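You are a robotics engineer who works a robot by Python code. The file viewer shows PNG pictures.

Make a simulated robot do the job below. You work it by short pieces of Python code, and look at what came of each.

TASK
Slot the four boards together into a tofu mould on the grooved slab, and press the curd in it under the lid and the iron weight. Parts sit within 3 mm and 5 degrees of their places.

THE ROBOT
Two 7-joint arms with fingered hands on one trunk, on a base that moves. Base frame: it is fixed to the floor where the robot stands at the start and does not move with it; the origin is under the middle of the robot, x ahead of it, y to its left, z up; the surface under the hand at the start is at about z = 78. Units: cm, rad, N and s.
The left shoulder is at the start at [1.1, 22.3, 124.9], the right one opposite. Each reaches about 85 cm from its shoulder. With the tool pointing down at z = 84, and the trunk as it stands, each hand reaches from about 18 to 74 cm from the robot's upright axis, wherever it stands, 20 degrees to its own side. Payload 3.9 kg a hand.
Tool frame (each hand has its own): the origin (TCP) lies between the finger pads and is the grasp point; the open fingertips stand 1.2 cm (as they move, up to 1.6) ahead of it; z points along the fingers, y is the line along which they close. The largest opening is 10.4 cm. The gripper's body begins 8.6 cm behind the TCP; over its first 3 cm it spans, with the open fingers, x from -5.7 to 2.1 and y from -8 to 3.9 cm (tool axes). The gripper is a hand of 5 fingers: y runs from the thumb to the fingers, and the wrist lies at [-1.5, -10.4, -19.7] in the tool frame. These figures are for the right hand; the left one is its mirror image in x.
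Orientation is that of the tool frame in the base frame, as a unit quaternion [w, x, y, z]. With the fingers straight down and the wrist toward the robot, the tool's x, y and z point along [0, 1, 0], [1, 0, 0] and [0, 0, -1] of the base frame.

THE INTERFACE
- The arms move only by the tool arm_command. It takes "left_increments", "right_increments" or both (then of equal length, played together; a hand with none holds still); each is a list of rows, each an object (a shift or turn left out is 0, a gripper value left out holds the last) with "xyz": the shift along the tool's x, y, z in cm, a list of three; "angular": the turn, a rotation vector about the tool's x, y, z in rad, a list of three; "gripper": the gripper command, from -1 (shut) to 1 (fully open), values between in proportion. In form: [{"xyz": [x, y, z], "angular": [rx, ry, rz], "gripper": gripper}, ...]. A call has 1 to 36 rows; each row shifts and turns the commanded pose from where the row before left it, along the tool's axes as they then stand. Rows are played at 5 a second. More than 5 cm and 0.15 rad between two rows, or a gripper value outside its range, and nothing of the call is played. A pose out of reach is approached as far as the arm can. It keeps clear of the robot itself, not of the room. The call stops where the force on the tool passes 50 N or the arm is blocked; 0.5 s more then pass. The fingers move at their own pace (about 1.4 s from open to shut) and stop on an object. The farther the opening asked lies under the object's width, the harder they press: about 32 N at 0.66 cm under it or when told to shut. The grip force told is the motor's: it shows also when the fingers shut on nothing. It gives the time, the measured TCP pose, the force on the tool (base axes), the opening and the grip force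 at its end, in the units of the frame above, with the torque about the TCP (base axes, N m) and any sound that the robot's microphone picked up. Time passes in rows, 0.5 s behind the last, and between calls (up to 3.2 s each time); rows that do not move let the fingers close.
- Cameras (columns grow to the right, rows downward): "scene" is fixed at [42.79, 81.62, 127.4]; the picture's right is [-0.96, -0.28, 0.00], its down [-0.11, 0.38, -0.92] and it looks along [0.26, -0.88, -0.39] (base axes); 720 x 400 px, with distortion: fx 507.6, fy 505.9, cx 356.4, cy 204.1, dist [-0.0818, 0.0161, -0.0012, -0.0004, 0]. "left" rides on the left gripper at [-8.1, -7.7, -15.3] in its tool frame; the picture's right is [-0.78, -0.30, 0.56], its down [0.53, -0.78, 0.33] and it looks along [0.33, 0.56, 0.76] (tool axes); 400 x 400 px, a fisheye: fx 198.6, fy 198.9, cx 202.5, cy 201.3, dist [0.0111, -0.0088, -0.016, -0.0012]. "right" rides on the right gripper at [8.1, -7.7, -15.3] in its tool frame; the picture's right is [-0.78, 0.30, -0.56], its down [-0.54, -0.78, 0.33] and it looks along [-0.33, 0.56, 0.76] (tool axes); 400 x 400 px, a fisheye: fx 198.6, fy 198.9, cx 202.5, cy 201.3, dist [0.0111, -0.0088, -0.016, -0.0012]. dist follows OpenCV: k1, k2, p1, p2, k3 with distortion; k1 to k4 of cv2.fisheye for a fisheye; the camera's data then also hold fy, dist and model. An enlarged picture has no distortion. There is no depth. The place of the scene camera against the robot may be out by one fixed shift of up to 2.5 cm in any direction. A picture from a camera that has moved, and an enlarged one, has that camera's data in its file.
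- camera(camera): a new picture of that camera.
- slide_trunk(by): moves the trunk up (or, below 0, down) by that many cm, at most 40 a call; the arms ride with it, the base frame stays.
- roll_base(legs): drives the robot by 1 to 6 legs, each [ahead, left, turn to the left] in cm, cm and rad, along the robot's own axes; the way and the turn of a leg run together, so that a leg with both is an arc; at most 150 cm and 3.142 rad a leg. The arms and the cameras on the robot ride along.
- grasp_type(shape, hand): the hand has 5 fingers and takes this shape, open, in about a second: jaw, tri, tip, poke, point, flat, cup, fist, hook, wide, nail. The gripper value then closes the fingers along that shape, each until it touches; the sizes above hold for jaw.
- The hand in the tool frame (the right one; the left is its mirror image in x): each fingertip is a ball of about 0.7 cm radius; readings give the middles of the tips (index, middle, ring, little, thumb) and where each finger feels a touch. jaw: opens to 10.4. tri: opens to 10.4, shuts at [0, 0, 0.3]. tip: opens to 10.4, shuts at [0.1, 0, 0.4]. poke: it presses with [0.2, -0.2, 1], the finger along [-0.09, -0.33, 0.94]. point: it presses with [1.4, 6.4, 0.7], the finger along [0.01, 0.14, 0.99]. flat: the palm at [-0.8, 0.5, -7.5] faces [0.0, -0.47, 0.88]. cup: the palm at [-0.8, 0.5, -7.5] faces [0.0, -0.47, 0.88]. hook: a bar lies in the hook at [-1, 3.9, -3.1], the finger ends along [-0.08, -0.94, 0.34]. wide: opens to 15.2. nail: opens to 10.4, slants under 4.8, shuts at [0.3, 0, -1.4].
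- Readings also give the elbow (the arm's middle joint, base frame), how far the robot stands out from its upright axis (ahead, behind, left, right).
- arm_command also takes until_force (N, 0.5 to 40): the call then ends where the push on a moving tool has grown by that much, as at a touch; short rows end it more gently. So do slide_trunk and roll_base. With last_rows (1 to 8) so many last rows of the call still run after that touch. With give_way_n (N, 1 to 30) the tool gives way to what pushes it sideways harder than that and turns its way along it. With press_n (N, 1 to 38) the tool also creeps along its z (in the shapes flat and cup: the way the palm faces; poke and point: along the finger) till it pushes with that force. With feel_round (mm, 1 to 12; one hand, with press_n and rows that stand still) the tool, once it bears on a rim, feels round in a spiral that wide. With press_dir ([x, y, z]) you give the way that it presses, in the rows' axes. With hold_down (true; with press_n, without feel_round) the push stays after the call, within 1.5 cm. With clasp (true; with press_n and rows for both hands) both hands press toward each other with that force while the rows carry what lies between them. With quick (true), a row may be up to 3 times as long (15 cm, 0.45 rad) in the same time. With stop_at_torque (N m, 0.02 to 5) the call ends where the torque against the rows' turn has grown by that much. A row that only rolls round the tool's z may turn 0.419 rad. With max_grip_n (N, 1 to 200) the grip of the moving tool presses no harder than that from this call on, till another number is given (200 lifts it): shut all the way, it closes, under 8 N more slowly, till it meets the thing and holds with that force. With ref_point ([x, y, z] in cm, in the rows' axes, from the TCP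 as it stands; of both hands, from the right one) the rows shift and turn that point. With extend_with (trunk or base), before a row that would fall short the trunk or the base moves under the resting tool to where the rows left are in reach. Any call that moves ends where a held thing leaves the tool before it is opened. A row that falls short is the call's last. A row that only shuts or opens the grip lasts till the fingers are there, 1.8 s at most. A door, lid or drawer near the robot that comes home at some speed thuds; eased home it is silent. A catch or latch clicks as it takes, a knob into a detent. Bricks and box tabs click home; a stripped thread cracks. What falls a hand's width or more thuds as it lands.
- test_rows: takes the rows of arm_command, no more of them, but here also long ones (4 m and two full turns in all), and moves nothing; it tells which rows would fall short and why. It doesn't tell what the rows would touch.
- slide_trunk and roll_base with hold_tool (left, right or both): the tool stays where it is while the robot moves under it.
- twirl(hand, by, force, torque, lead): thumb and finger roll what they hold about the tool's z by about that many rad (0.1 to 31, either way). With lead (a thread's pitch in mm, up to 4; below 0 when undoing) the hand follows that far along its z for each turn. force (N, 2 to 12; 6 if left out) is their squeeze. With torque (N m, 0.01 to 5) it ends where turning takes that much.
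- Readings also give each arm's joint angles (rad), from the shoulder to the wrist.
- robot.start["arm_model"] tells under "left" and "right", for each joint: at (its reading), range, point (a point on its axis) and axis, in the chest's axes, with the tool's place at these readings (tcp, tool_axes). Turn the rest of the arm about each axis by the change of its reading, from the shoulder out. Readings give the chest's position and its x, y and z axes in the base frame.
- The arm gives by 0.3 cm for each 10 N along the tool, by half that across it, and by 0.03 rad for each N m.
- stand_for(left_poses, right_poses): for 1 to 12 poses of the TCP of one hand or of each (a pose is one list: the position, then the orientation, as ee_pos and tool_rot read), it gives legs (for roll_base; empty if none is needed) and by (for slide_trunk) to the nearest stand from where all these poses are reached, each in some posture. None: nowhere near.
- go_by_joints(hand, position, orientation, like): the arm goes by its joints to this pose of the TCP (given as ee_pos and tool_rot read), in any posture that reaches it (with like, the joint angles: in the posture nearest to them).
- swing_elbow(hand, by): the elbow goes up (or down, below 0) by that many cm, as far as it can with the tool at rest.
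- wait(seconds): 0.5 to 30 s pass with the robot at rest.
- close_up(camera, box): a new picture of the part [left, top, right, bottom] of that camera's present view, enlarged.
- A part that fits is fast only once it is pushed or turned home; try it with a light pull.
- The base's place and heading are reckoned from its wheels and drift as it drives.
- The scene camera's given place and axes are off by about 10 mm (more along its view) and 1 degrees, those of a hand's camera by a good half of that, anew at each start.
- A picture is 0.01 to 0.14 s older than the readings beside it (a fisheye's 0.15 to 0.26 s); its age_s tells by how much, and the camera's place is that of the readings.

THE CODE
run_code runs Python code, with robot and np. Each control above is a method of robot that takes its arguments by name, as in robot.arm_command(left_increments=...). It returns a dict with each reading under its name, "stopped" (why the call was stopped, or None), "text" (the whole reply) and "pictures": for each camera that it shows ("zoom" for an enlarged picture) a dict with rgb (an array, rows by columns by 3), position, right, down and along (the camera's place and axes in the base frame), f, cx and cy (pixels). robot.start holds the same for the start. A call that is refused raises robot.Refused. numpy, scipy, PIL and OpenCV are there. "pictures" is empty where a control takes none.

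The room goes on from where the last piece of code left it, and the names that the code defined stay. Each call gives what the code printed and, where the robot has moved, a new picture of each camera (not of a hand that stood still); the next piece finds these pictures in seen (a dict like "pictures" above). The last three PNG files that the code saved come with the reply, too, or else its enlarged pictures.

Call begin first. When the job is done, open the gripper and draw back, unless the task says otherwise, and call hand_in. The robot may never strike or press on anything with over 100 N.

Request:
begin()

```text
The code runs in /workdir/runs/start0.
time: 0.0
left_ee_pos: [46.11, 14.6, 104.62]
left_tool_rot: [0.0, 0.707, 0.707, 0.0]
left_force: [0.3, 0.2, 0.1]
left_ft_torque: [0.02, -0.03, 0.04]
left_grip_width: 10.37
left_grip_force: 0.1
left_shape: jaw
left_fingertips: [[-0.61, 5.75, 0.27], [1.08, 5.81, 0.41], [2.75, 5.96, 0.04], [4.33, 5.67, -1.94], [-0.01, -5.96, 0.28]]
left_joint angles: [1.063, 0.689, -0.974, 2.096, 0.728, -1.703, 1.073]
left_elbow: [24.38, 41.75, 112.93]
right_ee_pos: [57.17, -19.63, 103.34]
right_tool_rot: [-0.001, 0.707, 0.707, -0.001]
right_force: [-1.1, -0.1, -0.1]
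right_ft_torque: [0.01, -0.01, 0.01]
right_grip_width: 10.38
right_grip_force: 0.1
right_shape: jaw
right_fingertips: [[0.67, 5.76, 0.33], [-1.2, 5.89, 0.38], [-2.89, 5.94, -0.02], [-4.21, 5.68, -1.85], [-0.02, -5.94, 0.16]]
right_joint angles: [0.747, -0.016, -0.017, 1.663, -0.014, -1.761, 0.016]
right_elbow: [24.87, -21.58, 102.22]
trunk travel left (down, up): [-36.3, 2.8]
robot x, y, heading: [-0.25, 0.11, 0.002]
stands out: [64.7, 32.4, 49.5, 27.8]
chest position: [-2.76, 0.1, 124.9]
chest axes: [[1.0, 0.0, -0.0055], [0.0, 1.0, -0.0005], [0.0055, 0.0005, 1.0]]
at 0 s; pictures: scene, right, left
```

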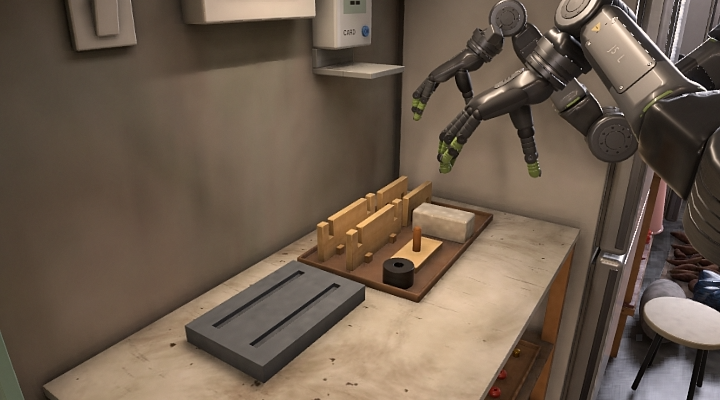

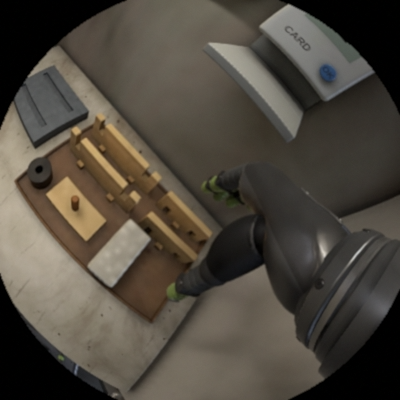

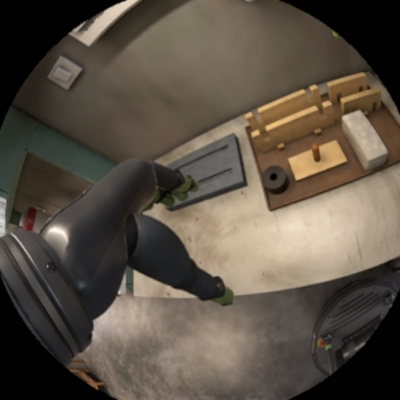

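```python
print(robot.start.keys())
for k,v in robot.start['pictures'].items():
    print(k,{a:b for a,b in v.items() if a!='rgb'})
z1=robot.close_up(camera='scene',box=[290,160,500,310])
z2=robot.close_up(camera='scene',box=[170,245,380,395])
z3=robot.close_up(camera='left',box=[230,60,400,230])
print(z1['text'])
print({a:b for a,b in z1['pictures']['zoom'].items() if a!='rgb'},z1['pictures']['zoom']['rgb'].shape)
```

```text
dict_keys(['stopped', 'text', 'time', 'left_ee_pos', 'left_tool_rot', 'left_force', 'left_ft_torque', 'left_grip_width', 'left_grip_force', 'left_shape', 'left_fingertips', 'left_joint angles', 'left_elbow', 'right_ee_pos', 'right_tool_rot', 'right_force', 'right_ft_torque', 'right_grip_width', 'right_grip_force', 'right_shape', 'right_fingertips', 'right_joint angles', 'right_elbow', 'trunk travel left (down, up)', 'robot x, y, heading', 'stands out', 'chest position', 'chest axes', 'pictures', 'arm_model'])
scene {'position': array([ 42.79,  81.62, 127.4 ]), 'right': array([-0.96, -0.28,  0.  ]), 'down': array([-0.1097,  0.3762, -0.92  ]), 'along': array([ 0.2576, -0.8832, -0.3919]), 'f': 507.6, 'cx': 356.4, 'cy': 204.1, 'fy': 505.9, 'dist': array([-0.0818,  0.0161, -0.0012, -0.0004,  0.    ]), 'model': 'radial', 'age_s': 0.025}
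right {'position': array([ 49.5 , -11.49, 118.68]), 'right': array([ 0.2972, -0.7763,  0.5559]), 'down': array([-0.7774, -0.5348, -0.3311]), 'along': array([ 0.5543, -0.3338, -0.7624]), 'f': 198.6, 'cx': 202.5, 'cy': 201.3, 'fy': 198.9, 'dist': array([ 0.0111, -0.0088, -0.016 , -0.0012]), 'model': 'fisheye', 'age_s': 0.237}
left {'position': array([ 38.52,   6.44, 119.87]), 'right': array([-0.2964, -0.7764, -0.5562]), 'down': array([-0.7775,  0.5343, -0.3314]), 'along': array([ 0.5545,  0.3342, -0.7621]), 'f': 198.6, 'cx': 202.5, 'cy': 201.3, 'fy': 198.9, 'dist': array([ 0.0111, -0.0088, -0.016 , -0.0012]), 'model': 'fisheye', 'age_s': 0.206}
2.62 times; it has an f, cx and cy of its own
{'position': array([ 42.79,  81.62, 127.4 ]), 'right': array([-0.96, -0.28,  0.  ]), 'down': array([-0.1097,  0.3762, -0.92  ]), 'along': array([ 0.2576, -0.8832, -0.3919]), 'f': 1331.0, 'cx': 257.0, 'cy': 116.7, 'age_s': 0.025} (399, 720, 3)
at 0 s; pictures: 002_zoom.png, 003_zoom.png, 004_zoom.png
```

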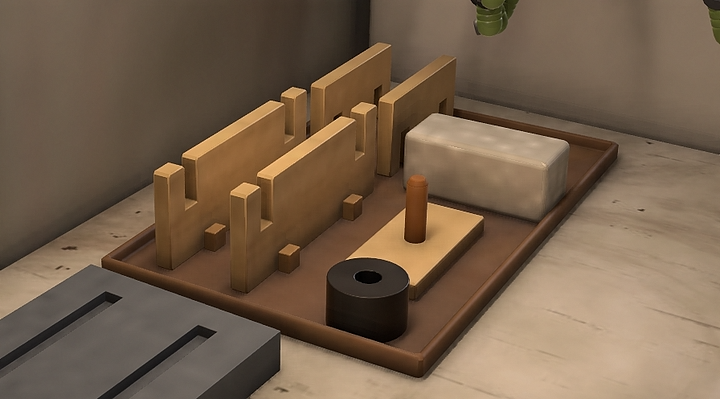

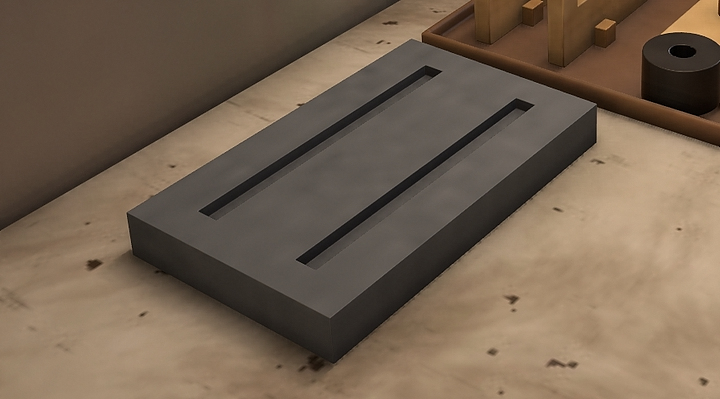

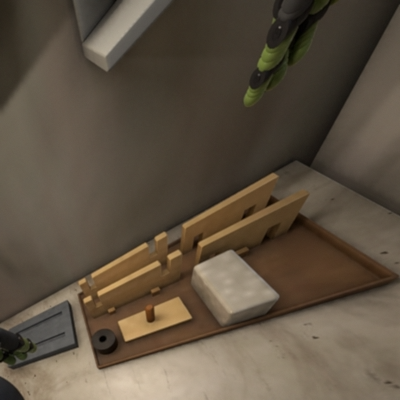

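```python
import cv2, json
from PIL import Image, ImageDraw
from scipy.spatial.transform import Rotation as Rot
np.set_printoptions(precision=2,suppress=True,linewidth=160)
def ray(p,u,v):
    fx=p['f']; fy=p.get('fy',fx)
    m=p.get('model')
    K=np.array([[fx,0,p['cx']],[0,fy,p['cy']],[0,0,1.]])
    pt=np.array([[[u,v]]],float)
    if m=='fisheye':
        x,y=(u-p['cx'])/fx,(v-p['cy'])/fy
        td=np.hypot(x,y); k=p['dist']; t=td
        for _ in range(30):
            t=t-(t*(1+k[0]*t**2+k[1]*t**4+k[2]*t**6+k[3]*t**8)-td)/(1+3*k[0]*t**2+5*k[1]*t**4+7*k[2]*t**6+9*k[3]*t**8)
        s=np.sin(t)/max(td,1e-9); d=np.array([x*s,y*s,np.cos(t)])
    elif m=='radial':
        x,y=cv2.undistortPoints(pt,K,np.array(p['dist']))[0,0]; d=np.array([x,y,1])
    else:
        d=np.array([(u-p['cx'])/fx,(v-p['cy'])/fy,1])
    d=d[0]*p['right']+d[1]*p['down']+d[2]*p['along']
    return np.array(p['position'],float),d/np.linalg.norm(d)
def onz(p,u,v,z):
    o,d=ray(p,u,v); return o+d*(z-o[2])/d[2]
def proj(p,P):
    P=np.atleast_2d(np.array(P,float))-p['position']
    c=np.stack([P@p['right'],P@p['down'],P@p['along']],1)
    fx=p['f']; fy=p.get('fy',fx); m=p.get('model')
    if m=='fisheye':
        r=np.hypot(c[:,0],c[:,1]); t=np.arctan2(r,c[:,2]); k=p['dist']
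        td=t*(1+k[0]*t**2+k[1]*t**4+k[2]*t**6+k[3]*t**8)
        x=c[:,0]/r*td; y=c[:,1]/r*td
    else:
        x=c[:,0]/c[:,2]; y=c[:,1]/c[:,2]
        if m=='radial':
            k1,k2,p1,p2,k3=p['dist']; r2=x*x+y*y; f=1+k1*r2+k2*r2*r2+k3*r2**3
            x,y=x*f+2*p1*x*y+p2*(r2+2*x*x), y*f+p1*(r2+2*y*y)+2*p2*x*y
    return np.stack([x*fx+p['cx'],y*fy+p['cy']],1)
def tri(obs):
    A=np.zeros((3,3)); b=np.zeros(3); rs=[]
    for p,u,v in obs:
        o,d=ray(p,u,v); M=np.eye(3)-np.outer(d,d); A+=M; b+=M@o; rs.append((o,M))
    X=np.linalg.solve(A,b)
    return X,[float(np.linalg.norm(M@(X-o))) for o,M in rs]
def zoom(cam,box):
    return robot.close_up(camera=cam,box=[int(b) for b in box])['pictures']['zoom']
def save(img,name,s=1):
    im=Image.fromarray(np.asarray(img).astype(np.uint8))
    if s!=1: im=im.resize((int(im.width*s),int(im.height*s)),Image.LANCZOS)
    im.save(name)
Z1=z1['pictures']['zoom'];Z2=z2['pictures']['zoom'];Z3=z3['pictures']['zoom']
print({a:b for a,b in Z3.items() if a!='rgb'})
for nm,u,v,z in [('slab bot front',335,362,78),('slab bot left',133,253,78),('slab bot r',596,141,78)]:
    print(nm,onz(Z2,u,v,z))
for nm,u,v in [('top front',331,318),('l',127,214),('r',597,104),('back',413,40),('g1',199,211),('g1',216,220),('g1',427,65),('g1',443,71),('g2',296,259),('g2',315,269),('g2',517,98),('g2',535,104)]:
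    print(nm,onz(Z2,u,v,81))
for nm,u,v in [('A bot',172,268),('B bot',247,292),('weight',367,340),('lid',416,298),('lid',484,234),('curd',540,222),('C',388,176),('tray',421,376),('tray',617,155)]:
    print(nm,onz(Z1,u,v,78.5))
print(robot.start['arm_model'])
Za=zoom('scene',[305,170,425,280]); Zb=zoom('scene',[380,170,500,260]); Zc=zoom('right',[10,100,220,310])
```

```text
{'position': array([ 38.52,   6.44, 119.87]), 'right': array([-0.3 , -0.78, -0.56]), 'down': array([-0.78,  0.53, -0.33]), 'along': array([ 0.55,  0.33, -0.76]), 'f': 168.1, 'cx': 39.4, 'cy': 360.2, 'age_s': 0.206}
slab bot front [69.77 33.93 78.  ]
slab bot left [85.09 29.16 78.  ]
slab bot r [62.05 10.32 78.  ]
top front [69.72 34.02 81.  ]
l [84.87 29.4  81.  ]
r [61.96 10.47 81.  ]
back [76.93  5.95 81.  ]
g1 [81.04 27.98 81.  ]
g1 [79.65 28.45 81.  ]
g1 [74.63  8.94 81.  ]
g1 [73.27  9.38 81.  ]
g2 [73.64 30.28 81.  ]
g2 [72.26 30.75 81.  ]
g2 [67.26 11.25 81.  ]
g2 [65.89 11.62 81.  ]
A bot [72.97  0.6  78.5 ]
B bot [66.65  2.37 78.5 ]
weight [57.1   6.13 78.5 ]
lid [54.89 -0.2  78.5 ]
lid [ 51.5 -11.2  78.5]
curd [ 47.5  -14.45  78.5 ]
C [ 60.66 -19.37  78.5 ]
tray [52.89  9.32 78.5 ]
tray [ 42.18 -29.2   78.5 ]
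{'left': {'at': [1.06273, 0.68888, -0.97389, 2.09562, 0.7271, -1.70362, 1.07338], 'range': [[-1.15192, 2.96706], [-0.40143, 2.56563], [-2.56563, 2.56563], [0.03491, 2.51327], [-2.86234, 2.86234], [-2.00713, 2.00713], [-3.00197, 3.00197]], 'point': [[3.79, 15.29, 0.07], [3.79, 22.24, 0.07], [10.43, 28.49, -3.6], [27.37, 41.79, -11.71], [32.14, 33.82, -8.33], [38.21, 15.91, -0.27], [41.55, 15.91, -4.64]], 'axis': [[0.0, -1.0, -0.0005], [0.4851, -0.0005, 0.8745], [-0.6751, -0.6358, 0.3741], [-0.0887, -0.4335, -0.8968], [-0.2956, 0.8712, -0.3919], [-0.6986, -0.477, -0.5334], [-0.6067, -0.0004, 0.7949]], 'slides': [False, False, False, False, False, False, False], 'tcp': [48.78, 14.42, -19.93], 'tool_axes': [[-0.0001, 1.0, 0.0004], [1.0, 0.0001, 0.0062], [0.0062, 0.0004, -1.0]]}, 'right': {'at': [0.7477, -0.01641, -0.01763, 1.66312, -0.01484, -1.76156, 0.01623], 'range': [[-1.15192, 2.96706], [-0.40143, 2.56563], [-2.56563, 2.56563], [0.03491, 2.51327], [-2.86234, 2.86234], [-2.00713, 2.00713], [-3.00197, 3.00197]], 'point': [[3.79, -15.42, 0.05], [3.79, -22.37, 0.05], [10.49, -22.21, -7.14], [27.57, -21.79, -22.57], [35.5, -21.6, -16.68], [49.19, -21.28, -1.34], [52.53, -21.27, -5.72]], 'axis': [[0.0, -1.0, -0.0005], [-0.7321, 0.0004, -0.6812], [0.6811, 0.0167, -0.732], [0.0241, -0.9997, -0.0004], [0.6658, 0.0157, 0.7459], [0.0131, -0.9999, 0.0094], [0.6061, 0.0005, -0.7954]], 'slides': [False, False, False, False, False, False, False], 'tcp': [59.75, -19.77, -21.01], 'tool_axes': [[-0.0001, 1.0, 0.0005], [1.0, 0.0001, 0.0054], [0.0054, 0.0005, -1.0]]}}
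at 0 s; pictures: 005_zoom.png, 006_zoom.png, 007_zoom.png
```

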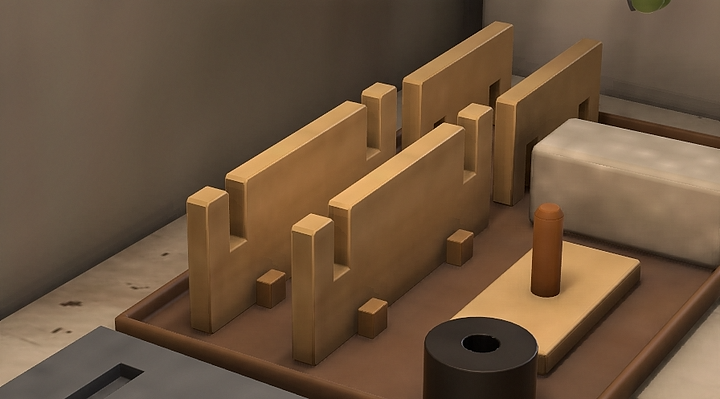

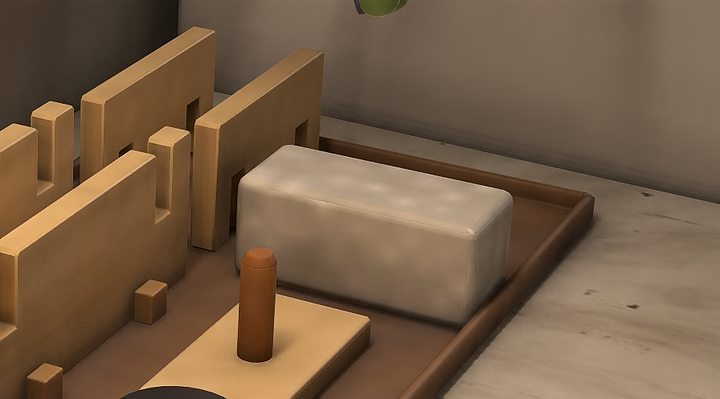

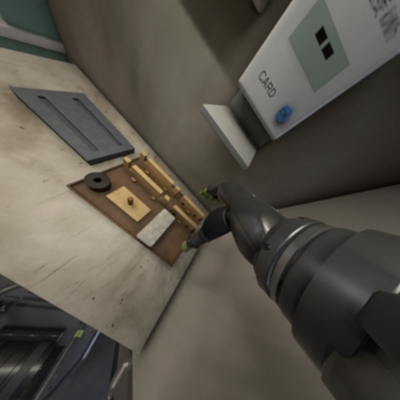

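```python
S0=robot.start['pictures']['scene'];L0=robot.start['pictures']['left'];R0=robot.start['pictures']['right']
for nm,u,v in [('front right corner',580,229),('front edge',486,397),('back left',44,386),('back edge',330,222),('right edge',440,197)]:
    print(nm,onz(S0,u,v,78))
save(S0['rgb'],'s.png',2);save(L0['rgb'],'l.png',2.5);save(R0['rgb'],'r.png',2.5)
```

```text
front right corner [ 22.73 -29.96  78.  ]
front edge [40.5  28.24 78.  ]
back left [98.54 43.94 78.  ]
back edge [ 78.13 -17.92  78.  ]
right edge [ 55.91 -40.22  78.  ]
at 0 s; pictures: s.png, l.png, r.png
```

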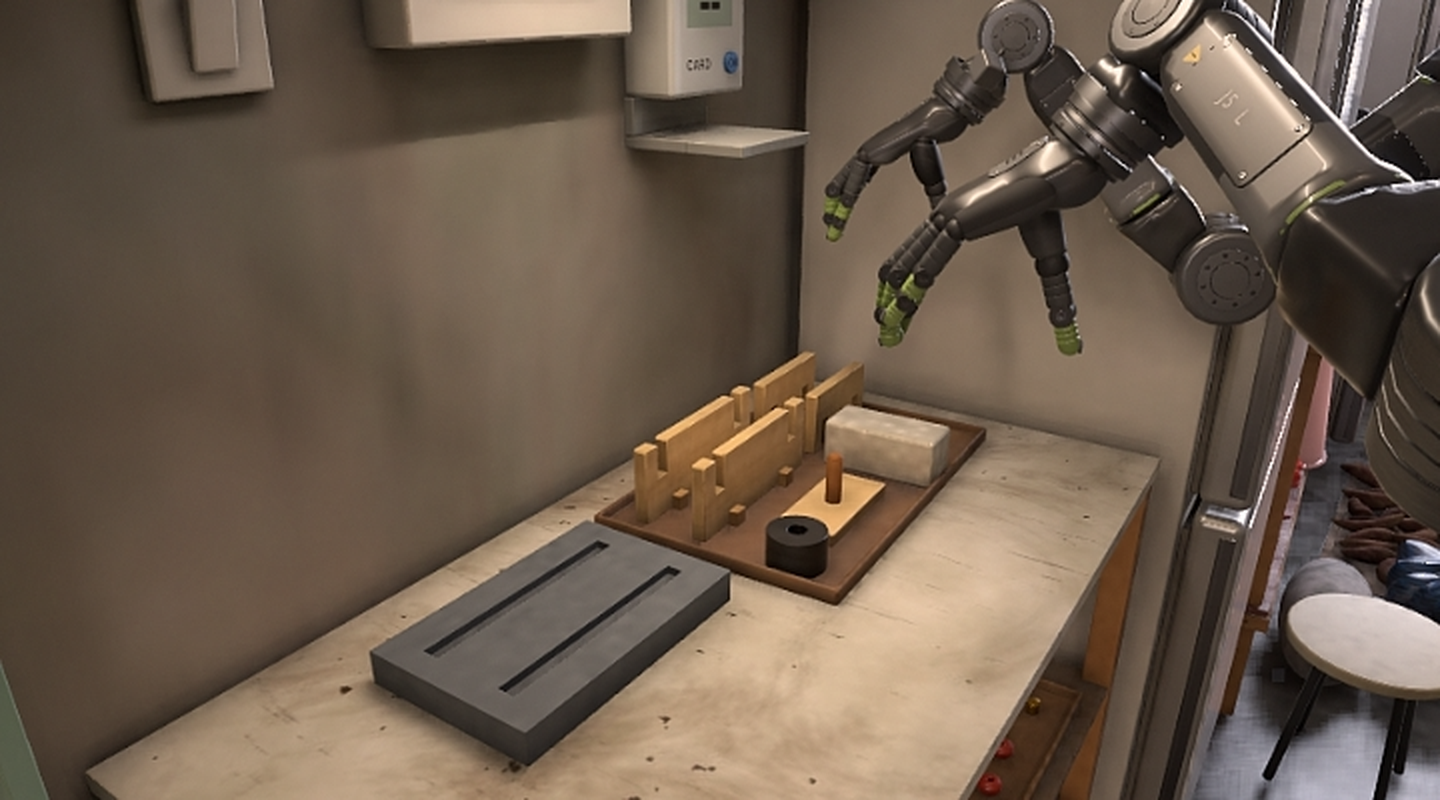

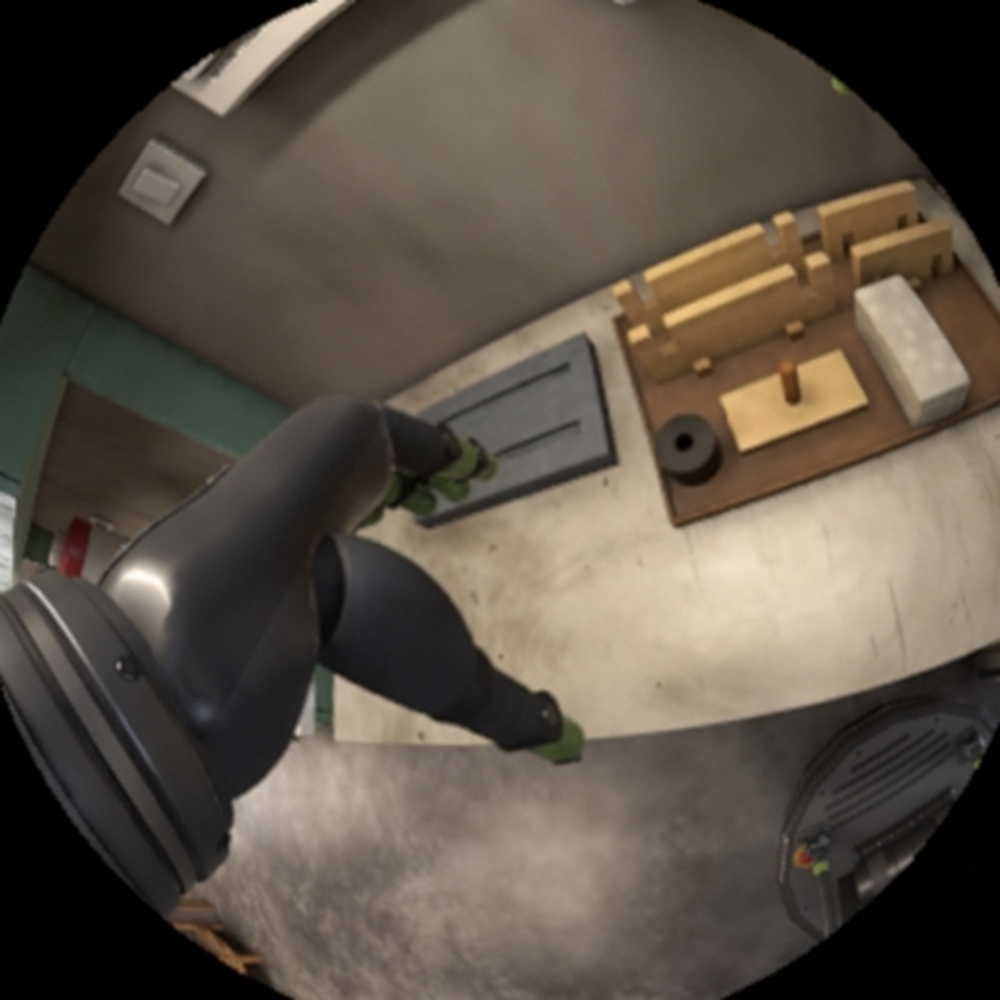

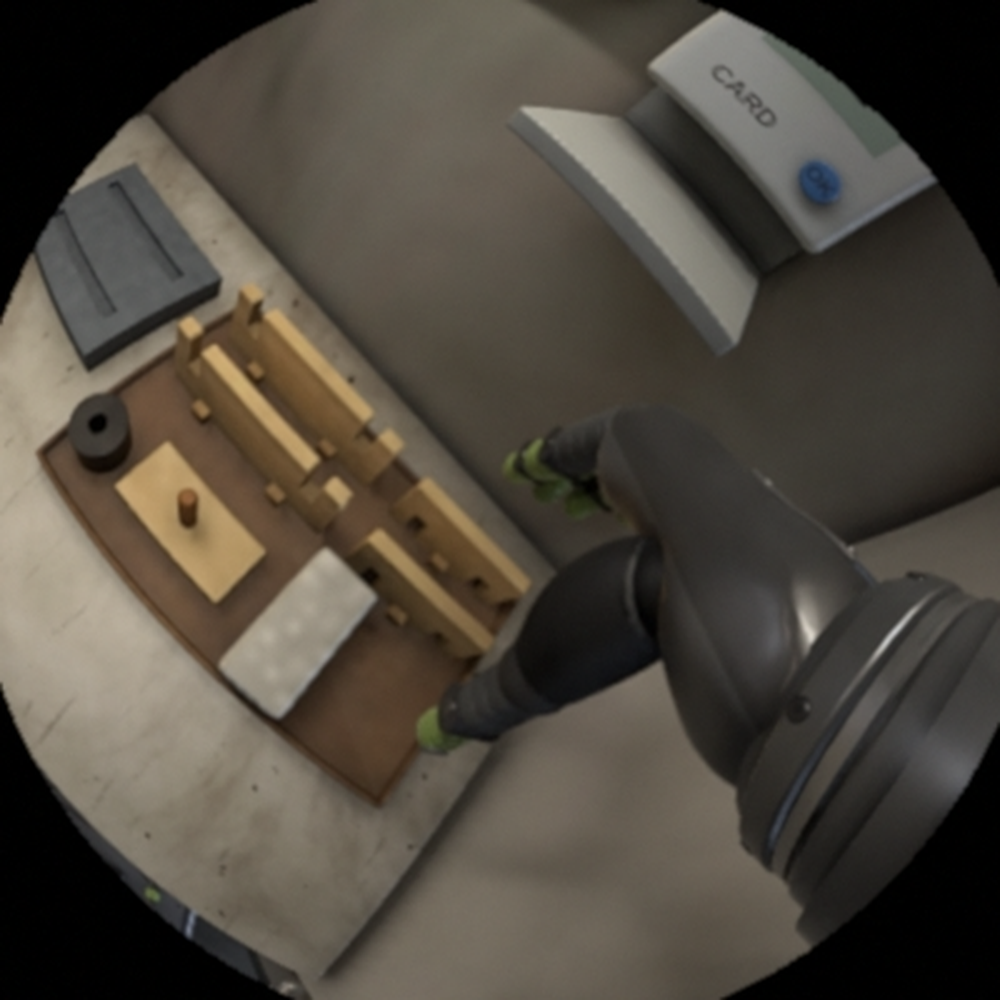

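```python
TH=np.radians(-17.5)
def Rz(t): return np.array([[np.cos(t),-np.sin(t),0],[np.sin(t),np.cos(t),0],[0,0,1]])
RT=Rz(TH)
def toT(P): return np.asarray(P,float)@RT
def toB(P): return np.asarray(P,float)@RT.T
for nm,s,r in [('shelf front left top',(744,148),(522,107)),('shelf front right top',(808,132),(738,342)),('meter front left bottom',(678,96),(652,70)),('meter front right',(741,88),(815,250))]:
    X,e=tri([(S0,s[0]/2,s[1]/2),(R0,r[0]/2.5,r[1]/2.5)]); print(nm,toT(X),e)
X,e=tri([(S0,383/2,47/2),(L0,222/2.5,116/2.5)]); print('box',toT(X),e)
for nm,s,l,r in [('peg top',(833,457),(788,367),(187,496)),('tray corner',(836,596),(675,522),(40,453)),('slab top corner',(730,572),(616,458),(84,358)),('slab top back',(588,521),(585,334),(219,280))]:
    X,e=tri([(S0,s[0]/2,s[1]/2),(R0,r[0]/2.5,r[1]/2.5),(L0,l[0]/2.5,l[1]/2.5)]); print(nm,toT(X),np.round(e,2))
for z in (20,30,40):
    print(z,[toT(onz(L0,u/2.5,v/2.5,z)) for u,v in [(930,700),(830,760),(785,830),(790,900)]])
def Rtool(yaw=0,tilt=0,pitch=0):
    # table-frame yaw; tilt about tool y; pitch about tool x
    R=np.array([[0,1,0],[1,0,0],[0,0,-1.]])
    return RT@Rz(np.radians(yaw))@R@Rot.from_euler('y',tilt,degrees=True).as_matrix()@Rot.from_euler('x',pitch,degrees=True).as_matrix()
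def quat(R): 
    q=Rot.from_matrix(R).as_quat(); return [float(q[3]),float(q[0]),float(q[1]),float(q[2])]
def pose(p,R): return [float(x) for x in toB(p)]+quat(R)
print(robot.stand_for(right_poses=[pose([69.5,12,85],Rtool()),pose([70,-7,85],Rtool()),pose([68,41,87],Rtool())])['text'])
print(robot.stand_for(right_poses=[pose([64,35,87],Rtool(90)),pose([64,48,87],Rtool(90))])['text'])
print(robot.stand_for(left_poses=[pose([69.5,12,85],Rtool()),pose([68,41,87],Rtool())])['text'])
```

```text
shelf front left top [ 66.08  11.19 113.47] [0.2410596205538793, 0.24105962055390298]
shelf front right top [ 65.06   1.03 113.86] [0.2508956856104972, 0.2508956856105034]
meter front left bottom [ 73.29  11.21 117.28] [0.15466025676266962, 0.154660256762649]
meter front right [ 72.78   1.05 117.28] [0.11204735119318976, 0.11204735119319945]
box [ 76.87  41.72 123.3 ] [0.0466646770886606, 0.046664677088671454]
peg top [56.45 13.   86.28] [1.83 1.25 0.63]
tray corner [49.33 25.88 80.23] [1.95 1.22 0.75]
slab top corner [56.63 29.81 82.04] [1.34 1.11 0.26]
slab top back [71.45 30.11 82.66] [1.24 0.64 0.6 ]
20 [array([24.91, -6.59, 20.  ]), array([19.1 , 14.85, 20.  ]), array([ 6.66, 24.25, 20.  ]), array([-9.71, 22.84, 20.  ])]
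30 [array([25.9 , -4.15, 30.  ]), array([20.67, 15.14, 30.  ]), array([ 9.48, 23.6 , 30.  ]), array([-5.25, 22.33, 30.  ])]
40 [array([26.89, -1.72, 40.  ]), array([22.24, 15.43, 40.  ]), array([12.3 , 22.95, 40.  ]), array([-0.79, 21.82, 40.  ])]
legs: [[7.5, 15.0, 0.0], [0.0, 0.0, 0.262]]
by: -30.0
legs: [[7.5, 15.0, 0.0], [0.0, 0.0, 0.524]]
by: -30.0
legs: [[0.0, 0.0, -0.524]]
by: -30.0
at 0 s; pictures: scene
```

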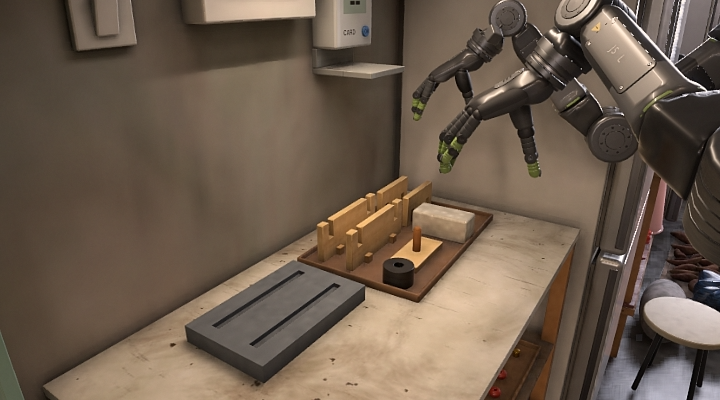

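```python
ST={'r':robot.start}
def upd(r):
    if 'right_ee_pos' in r: ST['r']=r
    return r
def q2R(q): return Rot.from_quat([q[1],q[2],q[3],q[0]]).as_matrix()
def cur(h):
    r=ST['r']; return toT(np.array(r[h+'_ee_pos'])), q2R(r[h+'_tool_rot'])
def brief(r,hs=('right',)):
    print('t',r.get('time'),'stopped:',r['stopped'])
    for h in hs:
        p=toT(np.array(r[h+'_ee_pos'])); R=RT.T@q2R(r[h+'_tool_rot'])
        print(' ',h,'p',p,'y',np.round(R[:,1],3).tolist(),'z',np.round(R[:,2],3).tolist(),'F',toT(np.array(r[h+'_force'])),'T',toT(np.array(r[h+'_ft_torque'])),'w',r[h+'_grip_width'],'gf',r[h+'_grip_force'],'elb',toT(np.array(r[h+'_elbow'])))
    for k in r:
        if 'sound' in k or 'touch' in k: print('  ',k,r[k])
def mkrows(h,wps,step=3.0,astep=0.12,start=None,nmin=1):
    p0,R0_=cur(h) if start is None else start
    p0=toB(p0); rows=[]
    for (p1,R1) in wps:
        p1=p0 if p1 is None else toB(p1); R1=R0_ if R1 is None else R1
        rv=Rot.from_matrix(R0_.T@R1).as_rotvec()
        n=max(nmin,int(np.ceil(max(np.linalg.norm(p1-p0)/step,np.linalg.norm(rv)/astep))))
        Rc=R0_
        for i in range(n):
            rows.append({'xyz':[float(x) for x in Rc.T@((p1-p0)/n)],'angular':[float(x) for x in rv/n]})
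            Rc=Rc@Rot.from_rotvec(rv/n).as_matrix()
        p0,R0_=p1,R1
    return rows
def test(h,wps,**k):
    return robot.test_rows(**{h+'_increments':mkrows(h,wps,step=100,astep=1.0,**k)})['text']
def go(h,wps,step=3.0,astep=0.12,grip=None,still=0,show=True,**kw):
    rows=mkrows(h,wps,step,astep)+[{'xyz':[0,0,0]} for _ in range(still)]
    if grip is not None: rows[0]['gripper']=grip
    for i in range(0,len(rows),36):
        r=upd(robot.arm_command(**{h+'_increments':rows[i:i+36]},**kw))
        if r['stopped']: break
    if show: brief(r,(h,))
    return r
def grip(h,g,**kw):
    r=upd(robot.arm_command(**{h+'_increments':[{'gripper':g},{},{}]},**kw)); brief(r,(h,)); return r
print(robot.start['right_ee_pos'],robot.start['right_tool_rot'])
pr,Rr=cur('right'); pl,Rl=cur('left'); print(pr,pl)
r=go('right',[(toT([45,-16,104]),None)])
r=go('left',[(toT([42,20,104]),None)])
r=upd(robot.swing_elbow(hand='left',by=-10)); print(r['text'])
```

```text
[57.17, -19.63, 103.34] [-0.001, 0.707, 0.707, -0.001]
[ 60.43  -1.53 103.34] [ 39.59  27.79 104.62]
t 1.1 stopped: stopped in row 3 (right hand): the arm was blocked (upper arm on something outside); the commanded pose is now the measured one
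  right p [ 56.97  -1.63 103.79] y [0.954, 0.301, -0.001] z [-0.001, -0.002, -1.0] F [ 0.35 -0.1   0.5 ] T [-0.03  0.01  0.01] w 10.39 gf 0.2 elb [ 29.79 -15.83 100.96]
t 2.8 stopped: None
  left p [ 33.91  31.29 104.  ] y [0.954, 0.301, -0.001] z [-0.001, -0.002, -1.0] F [ 0.15 -0.79  0.1 ] T [ 0.   -0.04  0.  ] w 10.37 gf 0.0 elb [  4.14  50.79 114.  ]
time: 4.1
left_ee_pos: [41.87, 19.69, 103.96]
left_tool_rot: [0.0, 0.707, 0.707, -0.001]
left_force: [0.8, -0.1, -0.6]
left_ft_torque: [0.02, -0.02, -0.03]
left_grip_width: 10.37
left_grip_force: 0.1
left_shape: jaw
left_fingertips: [[-0.61, 5.75, 0.27], [1.08, 5.81, 0.41], [2.75, 5.96, 0.04], [4.33, 5.67, -1.94], [-0.01, -5.96, 0.28]]
left_joint angles: [0.632, 0.602, -0.45, 2.272, 0.564, -1.908, 0.747]
left_elbow: [18.74, 40.19, 103.62]
right_ee_pos: [53.85, -18.67, 103.79]
right_tool_rot: [-0.001, 0.707, 0.707, -0.002]
right_force: [-0.1, -0.2, 0.2]
right_ft_torque: [0.0, -0.01, 0.0]
right_grip_width: 10.39
right_grip_force: 0.0
right_shape: jaw
right_fingertips: [[0.67, 5.76, 0.33], [-1.2, 5.89, 0.38], [-2.89, 5.94, -0.02], [-4.21, 5.68, -1.85], [-0.02, -5.94, 0.16]]
right_joint angles: [0.691, 0.063, -0.119, 1.799, 0.07, -1.836, 0.133]
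right_elbow: [23.65, -24.05, 100.96]
trunk travel left (down, up): [-36.4, 2.8]
robot x, y, heading: [-0.25, 0.11, 0.002]
stands out: [61.5, 32.3, 47.7, 29.3]
chest position: [-2.8, -0.03, 125.01]
chest axes: [[1.0, 0.0001, -0.0048], [-0.0001, 1.0, -0.0006], [0.0048, 0.0006, 1.0]]
stops so far: 1
at 4 s; pictures: scene, right, left
```

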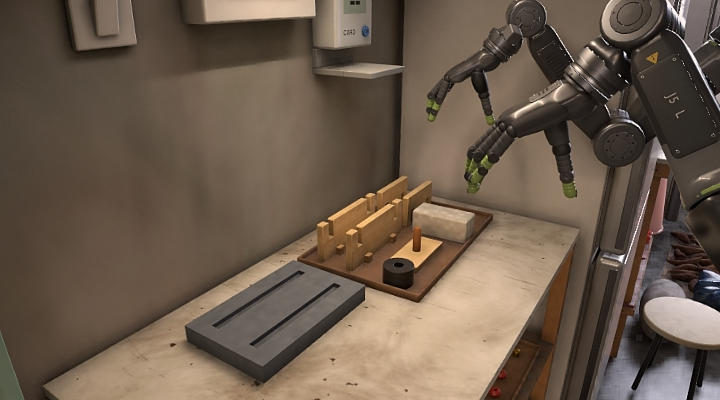

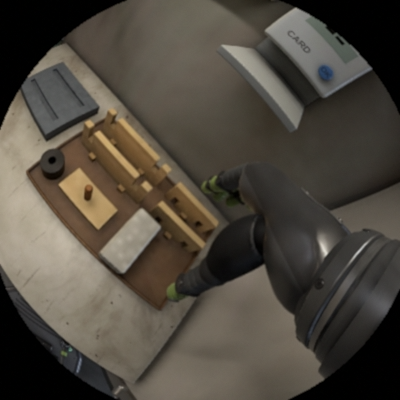

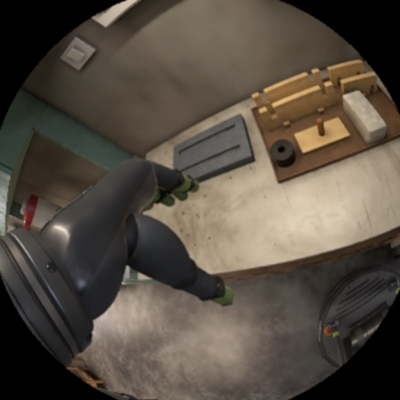

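```python
d=toB([-2,22,0])
r=upd(robot.roll_base(legs=[[float(d[0]),float(d[1]),0]])); brief(r,('right','left')); print(r['robot x, y, heading'],r['stands out'])
```

```text
t 6.3 stopped: None
  right p [ 55.28  20.52 103.57] y [0.951, 0.309, -0.0] z [0.001, -0.003, -1.0] F [0.2  0.69 0.2 ] T [-0.01  0.01  0.01] w 10.39 gf 0.0 elb [ 27.48   5.85 100.96]
  left p [ 31.68  53.43 103.92] y [0.951, 0.31, -0.001] z [-0.001, -0.002, -1.0] F [ 0.76 -0.08  0.3 ] T [0.01 0.01 0.01] w 10.37 gf 0.0 elb [  3.64  65.57 104.28]
[4.31, 21.08, 0.009] [61.6, 32.3, 47.9, 29.2]
at 6 s; pictures: scene, right, left
```

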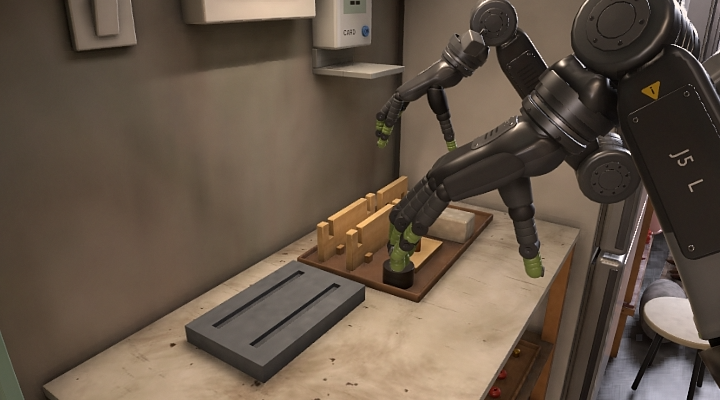

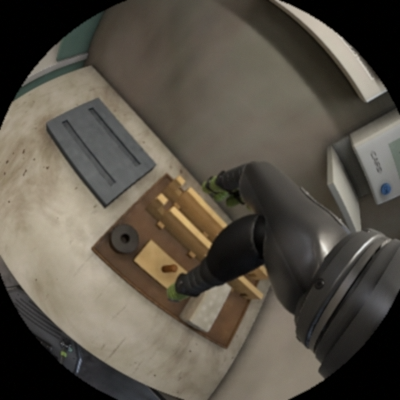

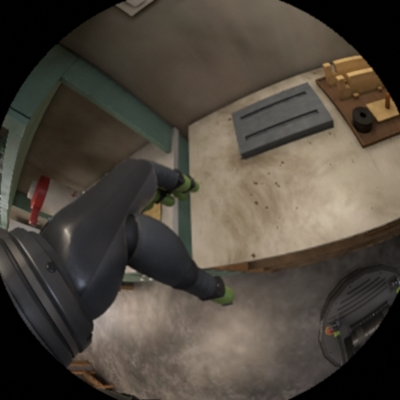

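```python
def chest(r): print('chest',toT(np.array(r['chest position'])),np.round(r['chest axes'],3).tolist(),r['trunk travel left (down, up)'],'base',toT(np.array(list(r['robot x, y, heading'][:2])+[0])),r['robot x, y, heading'][2],r['stands out'])
r=upd(robot.slide_trunk(by=-10,hold_tool='both')); brief(r,('right','left')); chest(r)
for ps in ([pose([69.5,12,85],Rtool()),pose([68,41,88],Rtool())],[pose([70,-7,85],Rtool())],[pose([64,35,88],Rtool(90)),pose([64,48,92],Rtool(90))]):
    print(robot.stand_for(right_poses=ps)['text'])
```

```text
t 9.7 stopped: None
  right p [ 55.17  20.54 103.63] y [0.951, 0.309, 0.001] z [0.003, -0.004, -1.0] F [-0.37  0.51 -0.1 ] T [ 0.    0.   -0.01] w 10.39 gf 0.2 elb [36.25 -0.01 99.14]
  left p [ 31.63  53.28 104.06] y [0.951, 0.31, -0.001] z [-0.001, -0.002, -1.0] F [0.67 0.21 0.  ] T [-0.01 -0.03  0.03] w 10.37 gf 0.0 elb [  8.33  71.02 104.38]
chest [ -3.08  21.37 115.04] [[0.998, 0.009, -0.06], [-0.009, 1.0, -0.0], [0.06, 0.001, 0.998]] [-26.4, 12.8] base [-2.23 21.39  0.  ] 0.009 [61.5, 38.5, 51.5, 39.0]
legs: [[7.5, 7.5, 0.0]]
by: -10.0
legs: []
by: -10.0
legs: [[7.5, 7.5, 0.0], [0.0, 0.0, 0.262]]
by: -10.0
at 10 s; pictures: scene
```

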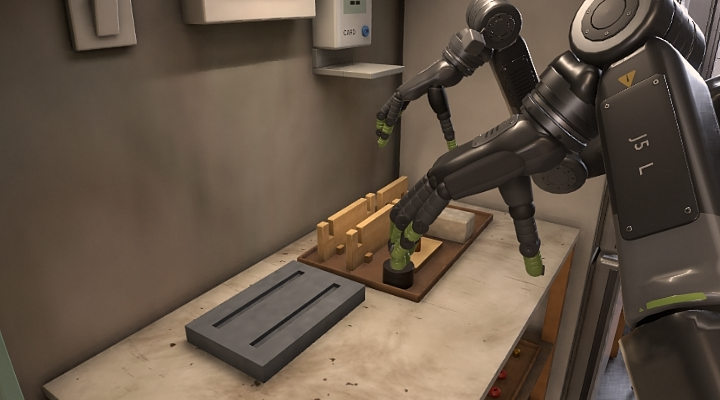

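```python
L1=robot.camera(camera='left')['pictures']['left']
save(L1['rgb'],'l.png',2.5)
for u,v in [(75,368),(105,388),(60,350)]:
    print(toT(onz(L0,u,v,0)),toT(onz(L0,u,v,40)))
for nm,u,v,z in [('green front',185,268,78),('green',150,283,70),('table FL',192,268,78),('table BL',190,125,78),('wood',75,372,0),('wood',75,372,40),('base',322,330,25),('base',340,285,25),('base',375,268,25)]:
    print(nm,toT(onz(L1,u,v,z)))
print(test('left',[(toT([4.3+30,21+22,92]),None)]))
```

```text
[-134.3   377.27    0.  ] [-77.87 257.29  40.  ]
[-118.4   261.84    0.  ] [-67.28 180.38  40.  ]
[-126.78  465.05    0.  ] [-72.86 315.78  40.  ]
green front [32.65 76.16 78.  ]
green [29.19 98.84 70.  ]
table FL [32.47 73.89 78.  ]
table BL [82.38 73.79 78.  ]
wood [-157.48  405.03    0.  ]
wood [-95.62 283.75  40.  ]
base [ 0.84 45.38 25.  ]
base [20.05 35.95 25.  ]
base [22.83 17.97 25.  ]
left hand would fall short: row 1 (row 1: joint 4 at its end (1 is at the shoulder); short by 9.2 cm and 0.0 rad; the last pose is in reach with the trunk moved by -25.0 cm; with extend_with the robot looks for a place from which the rows are in reach)
left fingertips at the last pose, as now bent (base frame): [[40.2, 42.5, 91.6], [40.3, 44.2, 91.5], [40.4, 45.9, 91.9], [40.1, 47.4, 93.8], [28.5, 43.0, 91.8]]
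at 10 s; pictures: scene, l.png
```

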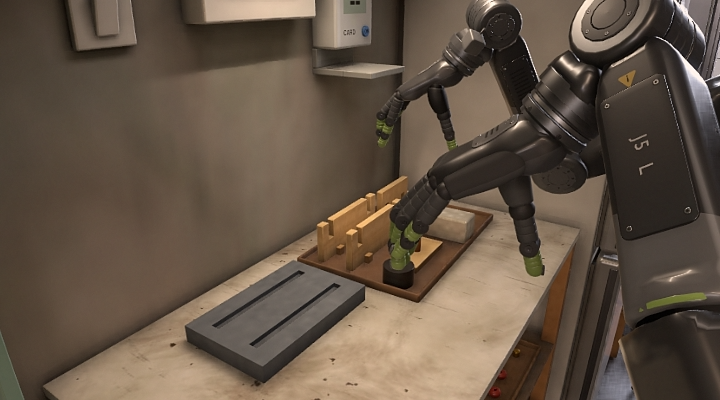

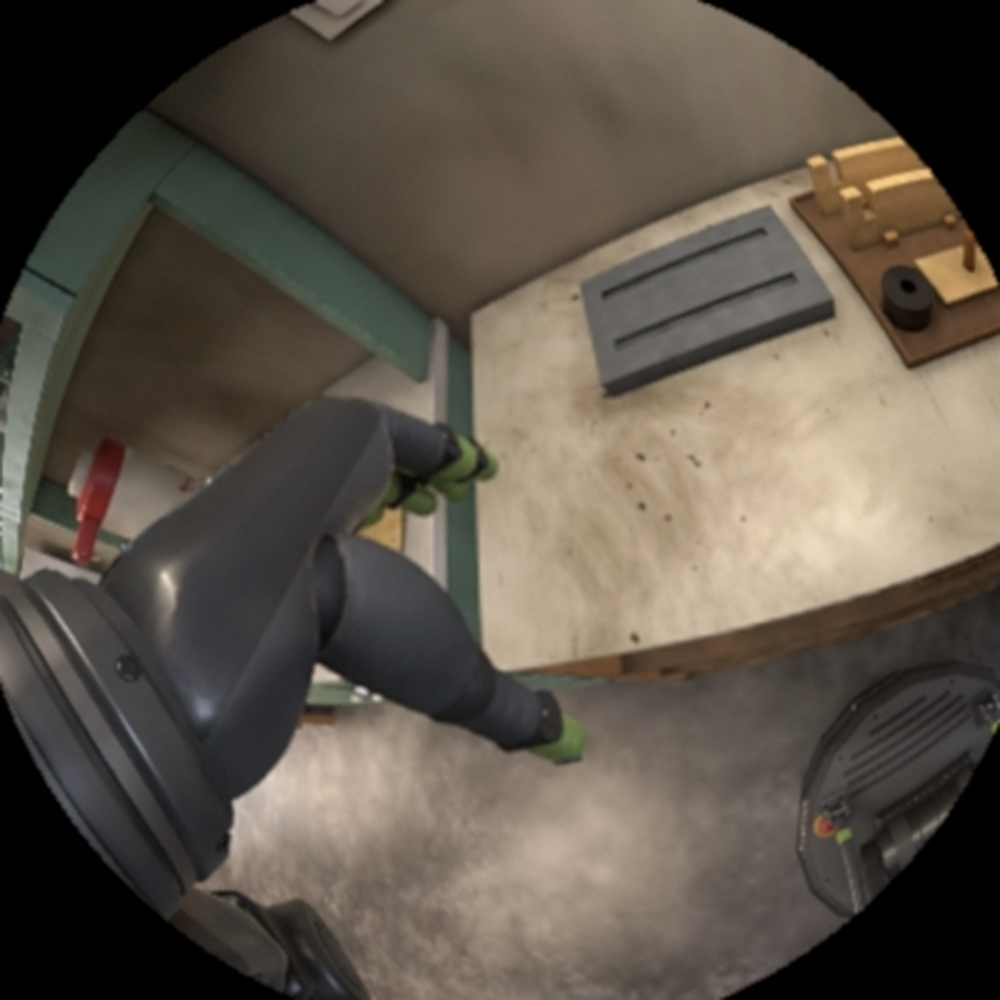

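```python
bx,by,bh=ST['r']['robot x, y, heading']
def rb(x,y,z): 
    bx,by,bh=ST['r']['robot x, y, heading']; return toT(np.array([bx,by,0])+Rz(bh)@np.array([x,y,z]))
wl=[(rb(38,32,100),None),(rb(31,38,85),None),(rb(24,36,70),None)]
print([w[0] for w in wl]); print(test('left',wl))
```

```text
[array([ 24.01,  63.57, 100.  ]), array([15.49, 67.11, 85.  ]), array([ 9.45, 63.05, 70.  ])]
every row is in reach
left fingertips at the last pose, as now bent (base frame): [[33.9, 56.8, 69.7], [34.0, 58.5, 69.6], [34.1, 60.2, 69.9], [33.8, 61.7, 71.8], [22.2, 57.3, 69.8]]
at 10 s; pictures: scene
```

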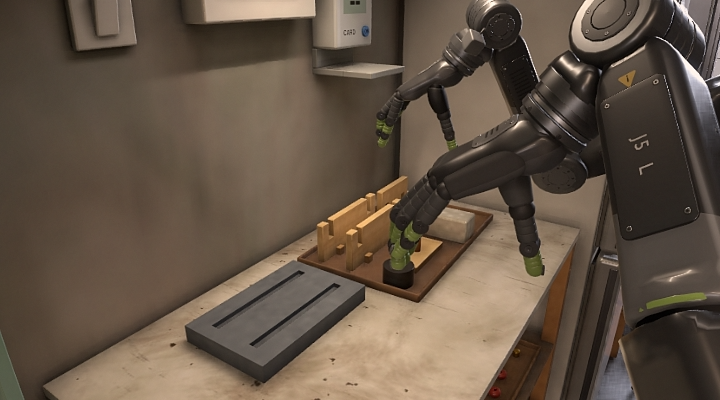

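```python
wl=[(rb(36,29,102),None),(rb(28,36,90),None),(rb(23,36,72),None)]
print(test('left',wl))
r=go('left',wl,step=2.5); chest(r)
```

```text
left hand would fall short: row 2, 3 (row 2: joint 4 at its end (1 is at the shoulder); short by 12.1 cm and 0.0 rad; another posture of the arm reaches the last pose; with extend_with the robot looks for a place from which the rows are in reach)
left fingertips at the last pose, as now bent (base frame): [[32.9, 56.8, 71.6], [33.0, 58.5, 71.5], [33.1, 60.2, 71.9], [32.8, 61.7, 73.8], [21.2, 57.3, 71.8]]
t 12.1 stopped: None
  left p [20.95 61.31 99.31] y [0.951, 0.31, -0.001] z [-0.001, -0.002, -1.0] F [-0.53  0.36 -0.6 ] T [-0.02  0.02 -0.02] w 10.37 gf 0.1 elb [-15.39  75.   115.77]
chest [ -2.98  21.31 114.87] [[0.998, 0.009, -0.061], [-0.009, 1.0, -0.001], [0.061, 0.002, 0.998]] [-26.4, 12.8] base [-2.23 21.39  0.  ] 0.009 [61.5, 38.7, 62.0, 38.9]
at 12 s; pictures: scene, left
```

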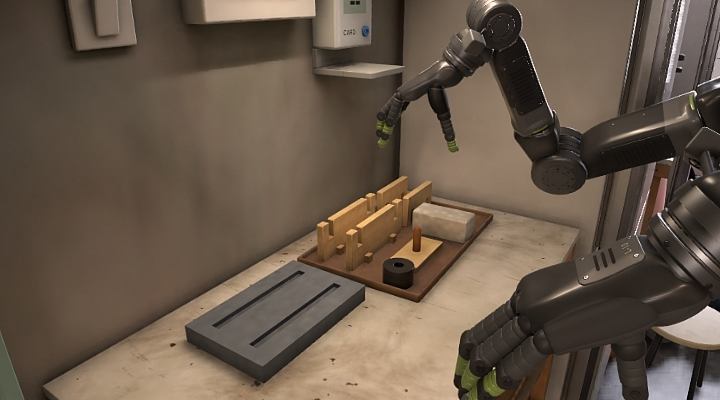

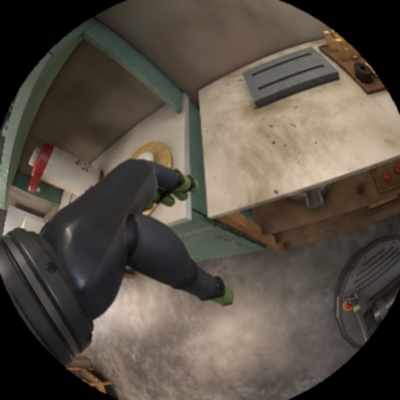

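```python
L2=seen['left']
z=zoom('left',[270,150,370,250])
print(toT(onz(L2,315,200,70)),toT(onz(L2,208,218,78)),toT(onz(L2,395,160,78)))
def ok(h,wps,step=3.0,astep=0.12):
    rows=mkrows(h,wps,step,astep)
    if len(rows)>36: rows=mkrows(h,wps,step*3,astep*3)
    t=robot.test_rows(**{h+'_increments':rows})['text']
    good=t.startswith('every row is in reach')
    if not good: print(t.split('\n')[0])
    return good
for wl in ([(rb(36,38,99),None),(rb(33,42,85),None),(rb(24,38,68),None)],[(rb(37,36,99),None),(rb(35,40,84),None),(rb(24,36,66),None)]):
    print([w[0] for w in wl],ok('left',wl))
```

```text
[32.33 49.71 70.  ] [31.83 73.33 78.  ] [32.11 30.03 78.  ]
[array([20.25, 68.66, 99.  ]), array([16.16, 71.53, 85.  ]), array([ 8.84, 64.95, 68.  ])] True
[array([21.82, 67.07, 99.  ]), array([18.68, 70.25, 84.  ]), array([ 9.45, 63.05, 66.  ])] True
at 12 s; pictures: scene, 031_zoom.png
```

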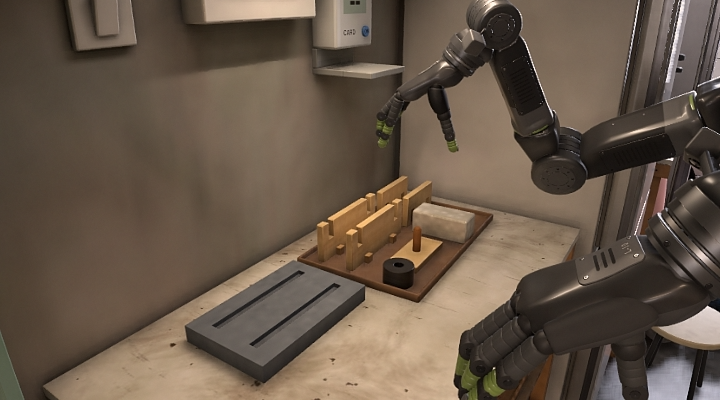

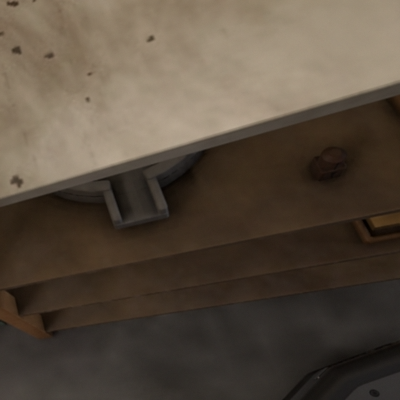

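```python
wl=[(rb(33,41,99),None),(rb(30,44,85),None),(rb(22,38,66),None)]
if ok('left',wl):
    r=go('left',wl,step=2.5); chest(r)
```

```text
t 16.6 stopped: None
  left p [ 7.12 63.97 66.11] y [0.951, 0.31, -0.0] z [0.001, -0.003, -1.0] F [-0.42 -0.66 -0.1 ] T [0.01 0.01 0.  ] w 10.37 gf 0.2 elb [-13.6   75.46 111.5 ]
chest [ -2.99  21.34 114.87] [[0.998, 0.009, -0.061], [-0.009, 1.0, -0.001], [0.061, 0.002, 0.998]] [-26.4, 12.8] base [-2.24 21.4   0.  ] 0.009 [61.5, 38.7, 61.8, 38.9]
at 17 s; pictures: scene, left
```

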